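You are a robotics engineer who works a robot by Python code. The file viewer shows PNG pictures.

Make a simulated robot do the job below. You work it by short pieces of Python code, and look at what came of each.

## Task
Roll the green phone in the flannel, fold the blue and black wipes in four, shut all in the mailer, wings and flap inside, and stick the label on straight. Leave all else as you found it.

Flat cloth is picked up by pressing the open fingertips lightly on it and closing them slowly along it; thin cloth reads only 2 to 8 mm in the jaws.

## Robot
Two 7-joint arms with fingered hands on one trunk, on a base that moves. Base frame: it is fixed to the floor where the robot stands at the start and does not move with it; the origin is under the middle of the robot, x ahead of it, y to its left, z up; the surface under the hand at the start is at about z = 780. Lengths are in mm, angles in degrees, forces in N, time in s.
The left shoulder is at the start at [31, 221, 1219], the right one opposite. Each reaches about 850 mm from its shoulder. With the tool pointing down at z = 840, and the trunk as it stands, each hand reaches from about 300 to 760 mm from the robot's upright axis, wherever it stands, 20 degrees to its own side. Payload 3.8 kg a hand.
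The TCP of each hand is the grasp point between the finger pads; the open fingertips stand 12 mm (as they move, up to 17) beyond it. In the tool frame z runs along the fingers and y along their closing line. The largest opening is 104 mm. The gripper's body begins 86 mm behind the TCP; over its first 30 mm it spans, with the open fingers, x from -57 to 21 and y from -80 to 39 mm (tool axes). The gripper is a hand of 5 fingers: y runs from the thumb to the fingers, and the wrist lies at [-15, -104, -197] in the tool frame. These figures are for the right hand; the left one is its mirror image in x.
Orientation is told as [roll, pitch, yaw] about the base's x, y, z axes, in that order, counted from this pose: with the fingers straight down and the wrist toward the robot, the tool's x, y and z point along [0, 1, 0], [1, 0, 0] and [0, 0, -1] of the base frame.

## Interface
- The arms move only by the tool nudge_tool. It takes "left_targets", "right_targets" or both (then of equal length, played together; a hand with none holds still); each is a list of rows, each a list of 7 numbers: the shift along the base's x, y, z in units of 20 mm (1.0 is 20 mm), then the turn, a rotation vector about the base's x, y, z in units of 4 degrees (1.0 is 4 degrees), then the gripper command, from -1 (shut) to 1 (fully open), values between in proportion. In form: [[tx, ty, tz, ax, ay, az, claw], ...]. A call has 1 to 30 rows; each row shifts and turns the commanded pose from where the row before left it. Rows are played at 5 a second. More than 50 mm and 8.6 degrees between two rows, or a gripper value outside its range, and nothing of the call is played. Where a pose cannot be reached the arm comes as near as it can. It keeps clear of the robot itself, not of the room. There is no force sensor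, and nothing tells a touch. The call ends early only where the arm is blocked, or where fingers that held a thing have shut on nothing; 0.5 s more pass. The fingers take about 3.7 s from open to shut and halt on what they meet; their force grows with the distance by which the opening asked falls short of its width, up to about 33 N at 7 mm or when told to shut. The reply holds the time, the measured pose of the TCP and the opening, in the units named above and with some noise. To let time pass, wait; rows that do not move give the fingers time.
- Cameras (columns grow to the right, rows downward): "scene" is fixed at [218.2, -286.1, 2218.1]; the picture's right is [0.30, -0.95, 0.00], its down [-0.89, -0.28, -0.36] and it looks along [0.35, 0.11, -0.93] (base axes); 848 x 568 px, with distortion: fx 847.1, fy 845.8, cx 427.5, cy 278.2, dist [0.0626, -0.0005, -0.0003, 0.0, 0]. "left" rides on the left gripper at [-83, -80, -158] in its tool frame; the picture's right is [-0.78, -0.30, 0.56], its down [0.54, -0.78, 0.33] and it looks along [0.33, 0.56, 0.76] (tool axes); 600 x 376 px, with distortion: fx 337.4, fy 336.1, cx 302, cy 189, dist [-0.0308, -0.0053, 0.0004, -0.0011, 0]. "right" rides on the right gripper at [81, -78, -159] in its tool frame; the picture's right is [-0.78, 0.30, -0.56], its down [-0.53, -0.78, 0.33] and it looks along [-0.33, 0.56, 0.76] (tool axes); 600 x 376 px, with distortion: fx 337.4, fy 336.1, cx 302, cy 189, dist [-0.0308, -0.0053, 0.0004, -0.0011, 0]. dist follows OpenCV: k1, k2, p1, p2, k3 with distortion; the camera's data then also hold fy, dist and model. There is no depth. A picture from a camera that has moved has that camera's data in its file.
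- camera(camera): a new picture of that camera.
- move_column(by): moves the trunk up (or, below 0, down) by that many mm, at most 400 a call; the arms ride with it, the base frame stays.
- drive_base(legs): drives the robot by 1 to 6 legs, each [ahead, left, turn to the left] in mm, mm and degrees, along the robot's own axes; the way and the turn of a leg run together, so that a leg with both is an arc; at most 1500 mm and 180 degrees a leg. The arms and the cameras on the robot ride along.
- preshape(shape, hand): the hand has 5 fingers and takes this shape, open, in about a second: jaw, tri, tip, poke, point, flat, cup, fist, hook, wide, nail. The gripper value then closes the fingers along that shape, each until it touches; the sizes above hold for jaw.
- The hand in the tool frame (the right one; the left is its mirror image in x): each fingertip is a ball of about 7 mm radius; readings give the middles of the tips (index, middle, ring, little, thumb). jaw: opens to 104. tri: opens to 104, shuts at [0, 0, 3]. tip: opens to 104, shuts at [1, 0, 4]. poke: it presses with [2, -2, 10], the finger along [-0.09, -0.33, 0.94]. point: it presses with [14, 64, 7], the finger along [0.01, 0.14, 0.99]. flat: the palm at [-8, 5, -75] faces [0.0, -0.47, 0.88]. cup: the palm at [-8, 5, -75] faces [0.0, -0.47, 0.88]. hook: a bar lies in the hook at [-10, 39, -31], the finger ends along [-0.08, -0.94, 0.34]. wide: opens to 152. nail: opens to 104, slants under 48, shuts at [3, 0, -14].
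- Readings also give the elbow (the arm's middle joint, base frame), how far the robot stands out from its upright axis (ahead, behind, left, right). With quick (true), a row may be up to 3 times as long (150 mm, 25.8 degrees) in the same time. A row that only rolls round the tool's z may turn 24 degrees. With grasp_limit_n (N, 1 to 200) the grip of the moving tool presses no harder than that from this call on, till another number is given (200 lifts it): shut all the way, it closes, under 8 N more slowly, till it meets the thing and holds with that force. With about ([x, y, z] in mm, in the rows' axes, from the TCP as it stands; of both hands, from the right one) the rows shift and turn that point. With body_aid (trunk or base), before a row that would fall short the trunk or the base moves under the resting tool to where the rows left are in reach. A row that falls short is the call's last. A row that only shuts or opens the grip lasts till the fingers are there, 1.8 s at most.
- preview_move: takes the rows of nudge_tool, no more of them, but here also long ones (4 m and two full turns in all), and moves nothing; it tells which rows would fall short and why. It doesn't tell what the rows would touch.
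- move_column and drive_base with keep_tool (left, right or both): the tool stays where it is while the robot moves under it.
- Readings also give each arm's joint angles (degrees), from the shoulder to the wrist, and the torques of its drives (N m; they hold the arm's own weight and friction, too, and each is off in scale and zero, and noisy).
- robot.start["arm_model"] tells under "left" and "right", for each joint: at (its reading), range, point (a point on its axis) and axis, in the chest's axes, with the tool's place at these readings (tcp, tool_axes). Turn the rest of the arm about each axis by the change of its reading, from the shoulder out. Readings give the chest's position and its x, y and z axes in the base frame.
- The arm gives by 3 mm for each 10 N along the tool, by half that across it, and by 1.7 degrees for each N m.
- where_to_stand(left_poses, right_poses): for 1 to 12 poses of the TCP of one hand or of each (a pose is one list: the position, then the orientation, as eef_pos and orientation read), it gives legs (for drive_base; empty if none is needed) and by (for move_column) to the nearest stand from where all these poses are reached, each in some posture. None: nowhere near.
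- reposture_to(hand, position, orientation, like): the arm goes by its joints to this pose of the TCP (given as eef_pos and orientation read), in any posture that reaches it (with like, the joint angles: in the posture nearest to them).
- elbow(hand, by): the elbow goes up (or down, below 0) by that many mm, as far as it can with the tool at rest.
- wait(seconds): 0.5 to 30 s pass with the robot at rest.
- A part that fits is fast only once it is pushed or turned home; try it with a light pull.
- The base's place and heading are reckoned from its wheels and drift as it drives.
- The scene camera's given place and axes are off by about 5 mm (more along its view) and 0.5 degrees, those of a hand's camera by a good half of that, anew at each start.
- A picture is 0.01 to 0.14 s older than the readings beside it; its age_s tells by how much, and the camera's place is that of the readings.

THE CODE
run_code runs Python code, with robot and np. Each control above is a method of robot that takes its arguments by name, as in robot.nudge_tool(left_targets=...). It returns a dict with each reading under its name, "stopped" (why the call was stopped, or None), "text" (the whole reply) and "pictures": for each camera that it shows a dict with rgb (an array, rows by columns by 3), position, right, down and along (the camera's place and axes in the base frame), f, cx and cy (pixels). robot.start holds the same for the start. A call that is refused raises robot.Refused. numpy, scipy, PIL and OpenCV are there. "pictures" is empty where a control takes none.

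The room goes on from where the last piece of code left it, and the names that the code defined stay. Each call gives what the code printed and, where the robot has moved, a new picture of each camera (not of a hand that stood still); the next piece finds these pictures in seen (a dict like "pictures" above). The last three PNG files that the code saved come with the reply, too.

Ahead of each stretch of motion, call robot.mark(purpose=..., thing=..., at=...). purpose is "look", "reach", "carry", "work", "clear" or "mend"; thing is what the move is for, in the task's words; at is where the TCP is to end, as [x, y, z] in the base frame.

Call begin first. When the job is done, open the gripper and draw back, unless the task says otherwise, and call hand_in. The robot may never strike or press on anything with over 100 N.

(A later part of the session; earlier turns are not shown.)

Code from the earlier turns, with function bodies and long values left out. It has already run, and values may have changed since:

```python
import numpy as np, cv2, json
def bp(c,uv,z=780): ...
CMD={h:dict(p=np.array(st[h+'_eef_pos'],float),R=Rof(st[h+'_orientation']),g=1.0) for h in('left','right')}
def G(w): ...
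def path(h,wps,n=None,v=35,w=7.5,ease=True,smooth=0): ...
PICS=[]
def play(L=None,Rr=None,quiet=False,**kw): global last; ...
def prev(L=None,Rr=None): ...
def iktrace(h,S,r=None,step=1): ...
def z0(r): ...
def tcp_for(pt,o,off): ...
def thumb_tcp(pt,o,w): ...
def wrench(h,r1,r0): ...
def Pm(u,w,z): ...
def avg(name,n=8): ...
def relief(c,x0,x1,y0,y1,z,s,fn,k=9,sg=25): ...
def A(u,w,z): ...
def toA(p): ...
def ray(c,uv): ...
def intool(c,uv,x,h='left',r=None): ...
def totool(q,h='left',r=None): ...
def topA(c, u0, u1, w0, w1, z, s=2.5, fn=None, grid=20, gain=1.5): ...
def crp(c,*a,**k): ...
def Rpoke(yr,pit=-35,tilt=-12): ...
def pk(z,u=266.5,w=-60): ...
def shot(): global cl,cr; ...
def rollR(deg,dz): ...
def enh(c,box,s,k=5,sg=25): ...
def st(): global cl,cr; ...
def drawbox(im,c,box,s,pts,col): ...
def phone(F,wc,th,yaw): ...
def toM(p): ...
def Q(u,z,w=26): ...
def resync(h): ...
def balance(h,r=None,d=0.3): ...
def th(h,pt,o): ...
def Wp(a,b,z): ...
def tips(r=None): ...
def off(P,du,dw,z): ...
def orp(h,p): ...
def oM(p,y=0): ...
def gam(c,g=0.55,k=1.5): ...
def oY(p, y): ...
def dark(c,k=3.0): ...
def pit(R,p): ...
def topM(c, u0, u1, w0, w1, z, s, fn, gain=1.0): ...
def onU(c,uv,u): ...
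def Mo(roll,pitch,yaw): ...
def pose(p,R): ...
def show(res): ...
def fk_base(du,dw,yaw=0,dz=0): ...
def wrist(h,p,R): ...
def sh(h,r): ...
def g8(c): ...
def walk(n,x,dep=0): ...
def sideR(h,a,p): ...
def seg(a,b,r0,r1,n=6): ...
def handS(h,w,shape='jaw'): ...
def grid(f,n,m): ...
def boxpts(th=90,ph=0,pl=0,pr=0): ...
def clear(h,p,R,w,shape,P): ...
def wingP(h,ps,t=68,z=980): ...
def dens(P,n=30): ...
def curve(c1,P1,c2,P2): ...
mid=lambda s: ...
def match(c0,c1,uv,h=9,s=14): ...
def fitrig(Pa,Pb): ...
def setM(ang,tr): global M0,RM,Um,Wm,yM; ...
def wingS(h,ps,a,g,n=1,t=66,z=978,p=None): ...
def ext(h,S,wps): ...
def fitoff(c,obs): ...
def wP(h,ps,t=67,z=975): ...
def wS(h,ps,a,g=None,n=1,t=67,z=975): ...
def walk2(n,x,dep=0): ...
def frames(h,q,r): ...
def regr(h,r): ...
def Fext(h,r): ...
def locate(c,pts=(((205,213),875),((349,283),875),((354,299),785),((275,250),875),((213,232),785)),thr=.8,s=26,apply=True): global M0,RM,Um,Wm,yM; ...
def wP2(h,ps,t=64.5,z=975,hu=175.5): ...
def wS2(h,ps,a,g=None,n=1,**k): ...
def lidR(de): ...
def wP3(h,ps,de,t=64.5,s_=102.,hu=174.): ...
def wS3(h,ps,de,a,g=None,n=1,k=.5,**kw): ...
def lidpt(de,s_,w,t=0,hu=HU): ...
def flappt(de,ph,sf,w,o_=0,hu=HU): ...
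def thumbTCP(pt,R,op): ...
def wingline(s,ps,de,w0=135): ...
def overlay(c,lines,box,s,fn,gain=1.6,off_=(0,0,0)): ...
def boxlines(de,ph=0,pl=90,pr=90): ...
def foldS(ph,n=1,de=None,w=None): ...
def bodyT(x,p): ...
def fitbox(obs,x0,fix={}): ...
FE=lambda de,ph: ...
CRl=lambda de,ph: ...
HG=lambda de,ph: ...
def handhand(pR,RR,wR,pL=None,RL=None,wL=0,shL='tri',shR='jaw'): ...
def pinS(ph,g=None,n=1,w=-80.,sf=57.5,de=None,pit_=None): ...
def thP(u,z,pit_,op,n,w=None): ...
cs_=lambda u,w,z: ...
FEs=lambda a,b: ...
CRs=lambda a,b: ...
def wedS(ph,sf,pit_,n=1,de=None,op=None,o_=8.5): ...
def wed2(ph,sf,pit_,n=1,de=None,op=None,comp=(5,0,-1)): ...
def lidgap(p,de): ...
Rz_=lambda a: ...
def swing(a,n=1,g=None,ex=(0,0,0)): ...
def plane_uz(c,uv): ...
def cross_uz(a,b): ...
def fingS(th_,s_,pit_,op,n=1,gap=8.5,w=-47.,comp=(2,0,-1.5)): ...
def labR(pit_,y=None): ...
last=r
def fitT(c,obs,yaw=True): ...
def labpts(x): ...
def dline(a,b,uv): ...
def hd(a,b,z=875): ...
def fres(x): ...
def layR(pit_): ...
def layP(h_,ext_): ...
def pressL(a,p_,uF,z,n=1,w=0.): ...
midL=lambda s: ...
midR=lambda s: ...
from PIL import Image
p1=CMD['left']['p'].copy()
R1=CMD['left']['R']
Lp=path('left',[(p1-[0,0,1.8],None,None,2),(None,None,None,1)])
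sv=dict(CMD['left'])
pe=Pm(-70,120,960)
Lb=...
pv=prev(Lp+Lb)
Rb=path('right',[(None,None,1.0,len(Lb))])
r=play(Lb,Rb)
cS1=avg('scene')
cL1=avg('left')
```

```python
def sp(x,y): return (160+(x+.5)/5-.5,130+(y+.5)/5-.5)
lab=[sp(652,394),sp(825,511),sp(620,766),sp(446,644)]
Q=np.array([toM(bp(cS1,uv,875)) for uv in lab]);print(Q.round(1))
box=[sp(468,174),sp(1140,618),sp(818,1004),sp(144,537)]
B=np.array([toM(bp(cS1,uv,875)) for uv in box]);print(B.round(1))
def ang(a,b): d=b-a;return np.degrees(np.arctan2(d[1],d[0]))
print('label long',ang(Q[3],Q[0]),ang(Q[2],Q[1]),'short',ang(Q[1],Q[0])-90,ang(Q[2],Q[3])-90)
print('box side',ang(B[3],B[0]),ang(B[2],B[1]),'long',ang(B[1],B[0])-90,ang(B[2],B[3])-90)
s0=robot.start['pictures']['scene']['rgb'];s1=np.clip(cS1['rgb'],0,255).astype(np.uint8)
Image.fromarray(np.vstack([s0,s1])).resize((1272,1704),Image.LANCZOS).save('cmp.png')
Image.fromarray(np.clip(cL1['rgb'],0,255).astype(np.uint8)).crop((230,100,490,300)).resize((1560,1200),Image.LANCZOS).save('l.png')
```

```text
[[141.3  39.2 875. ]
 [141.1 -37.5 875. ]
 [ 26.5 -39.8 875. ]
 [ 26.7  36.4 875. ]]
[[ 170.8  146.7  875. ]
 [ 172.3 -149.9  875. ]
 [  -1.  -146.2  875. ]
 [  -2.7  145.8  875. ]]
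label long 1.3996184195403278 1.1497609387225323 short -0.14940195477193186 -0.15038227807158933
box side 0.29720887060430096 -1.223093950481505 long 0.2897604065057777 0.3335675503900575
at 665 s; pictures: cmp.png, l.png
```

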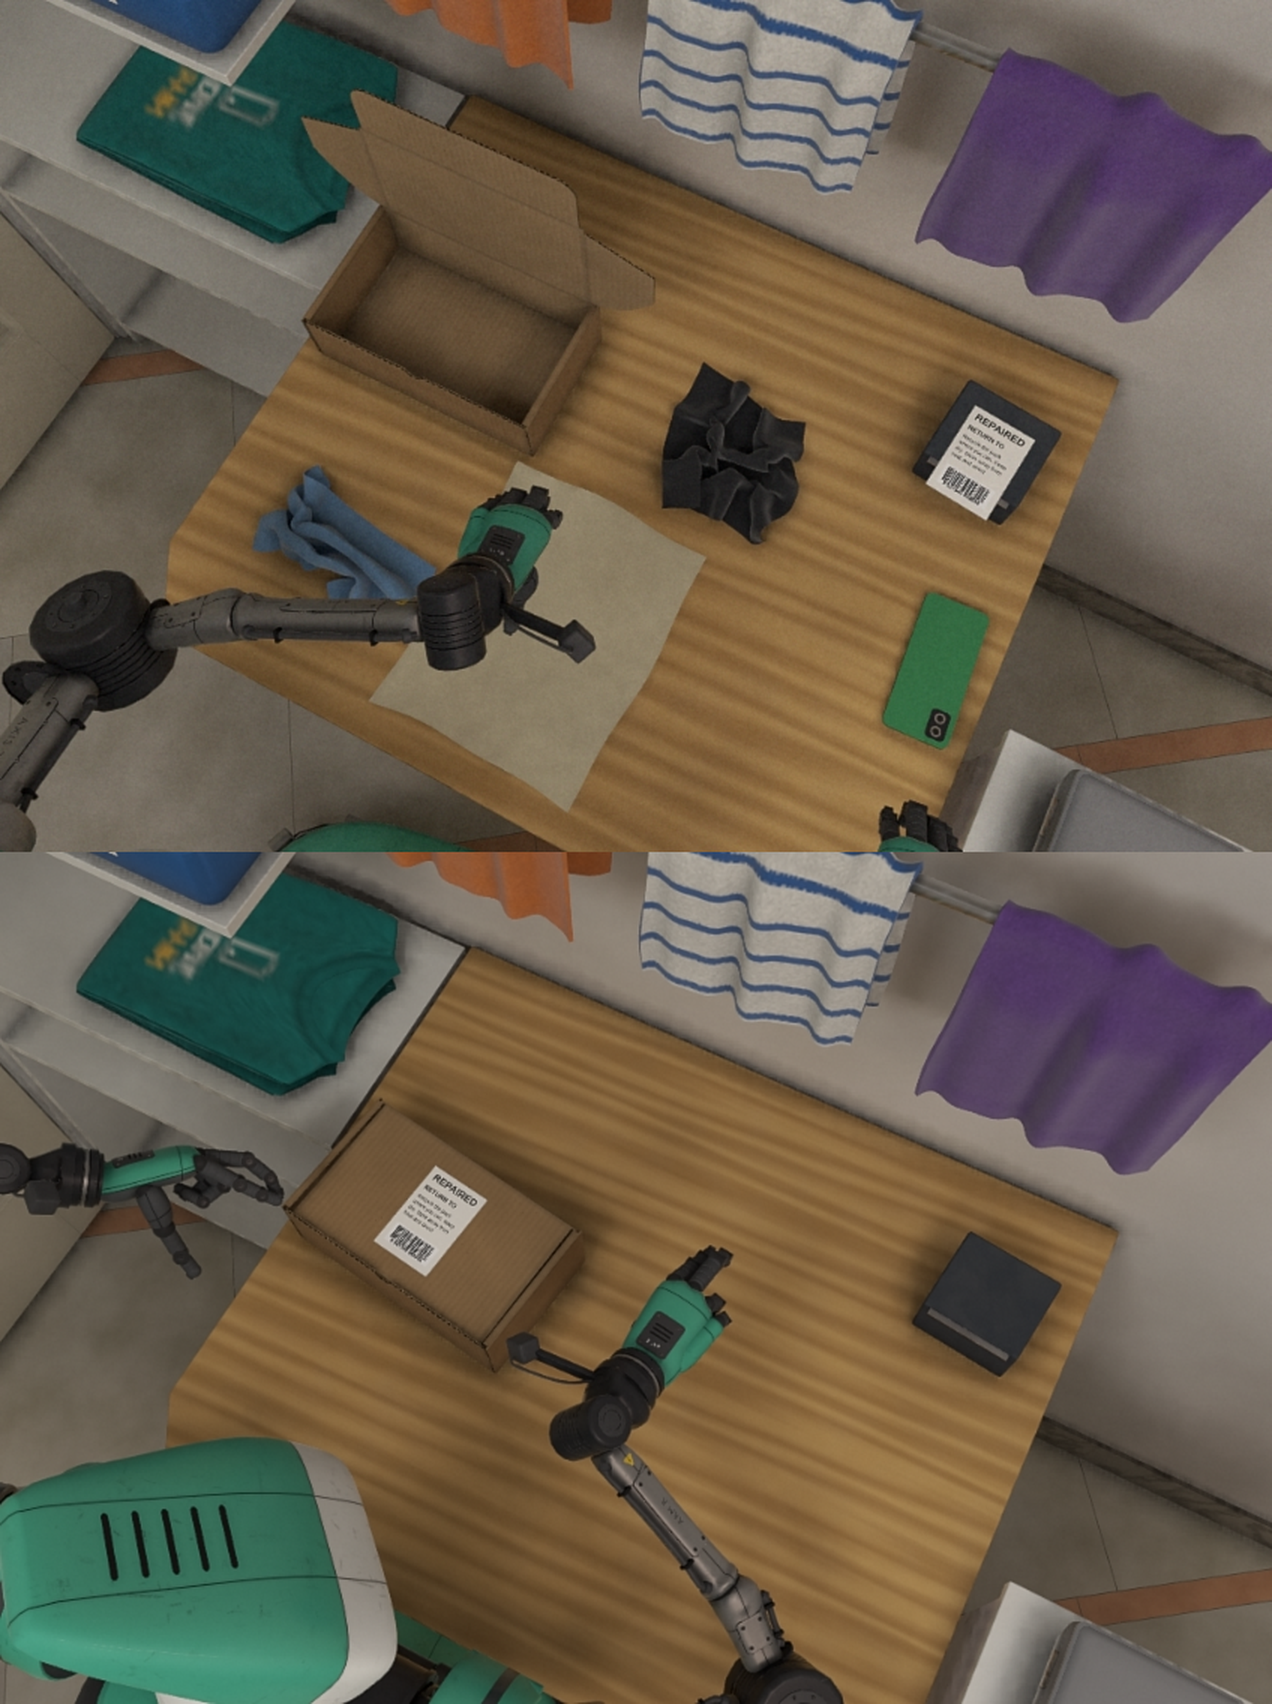

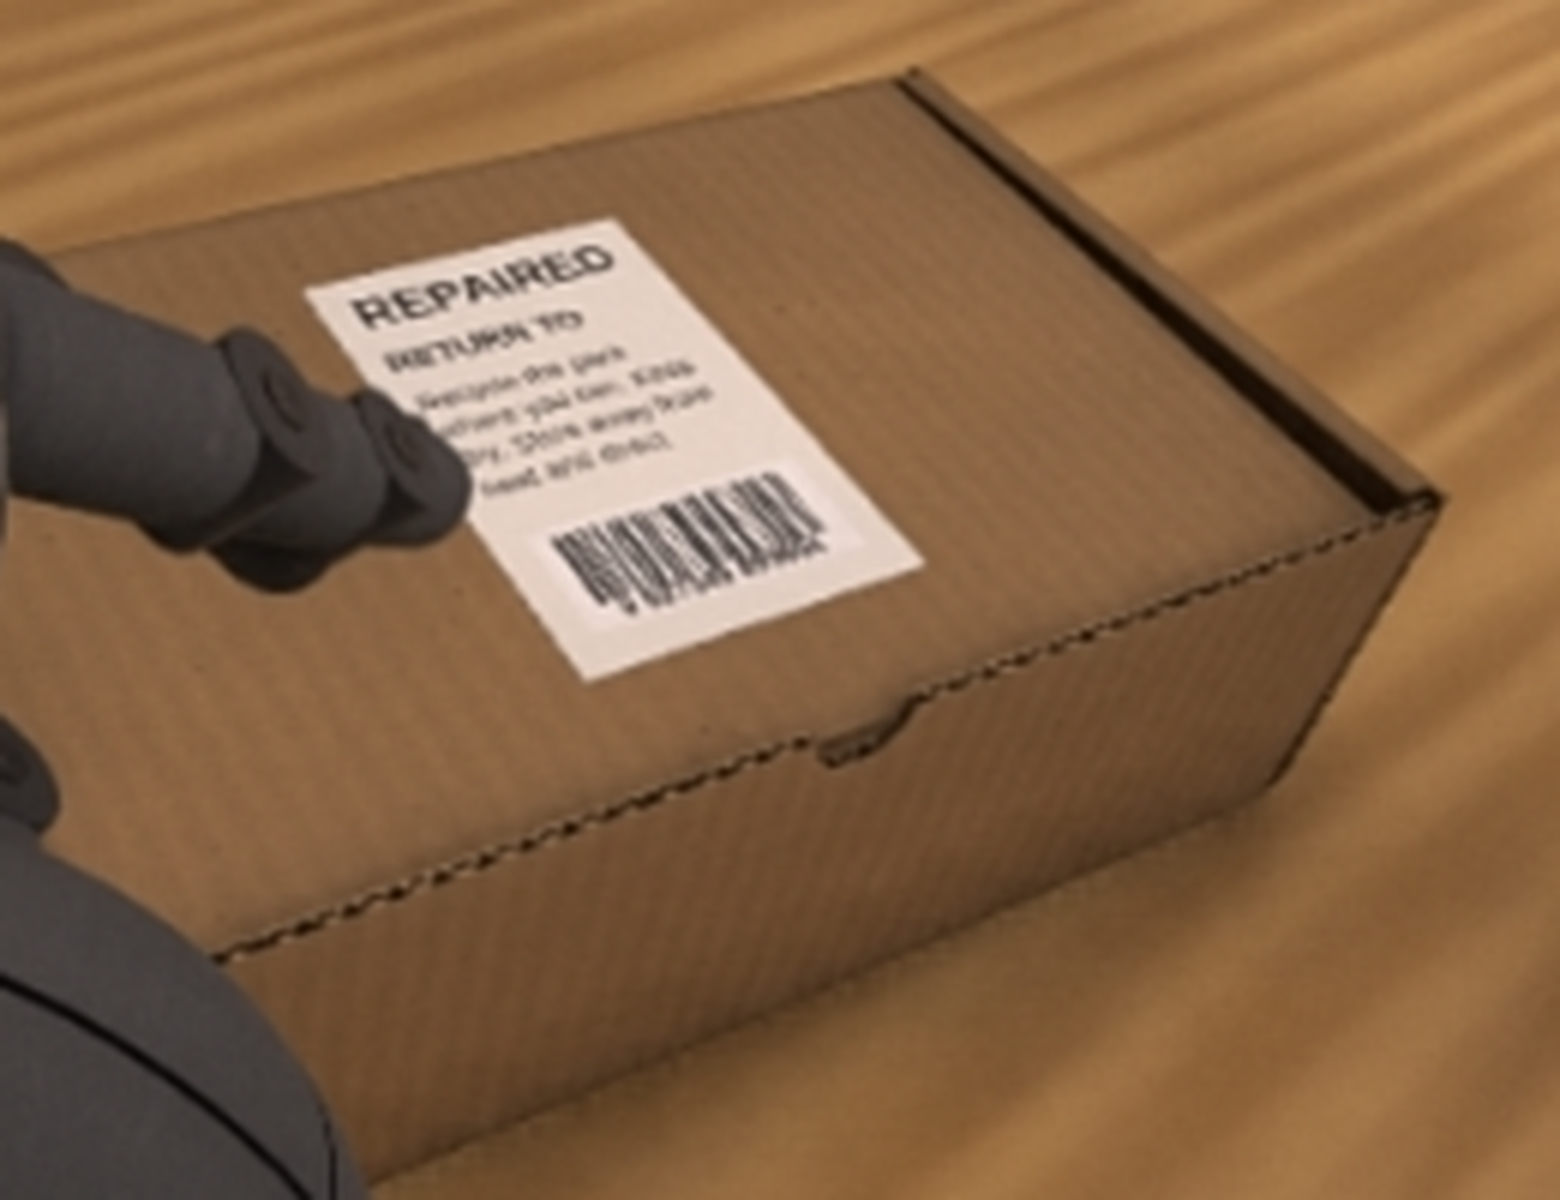

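Request:
hand_in()

```text
Handed in.
```

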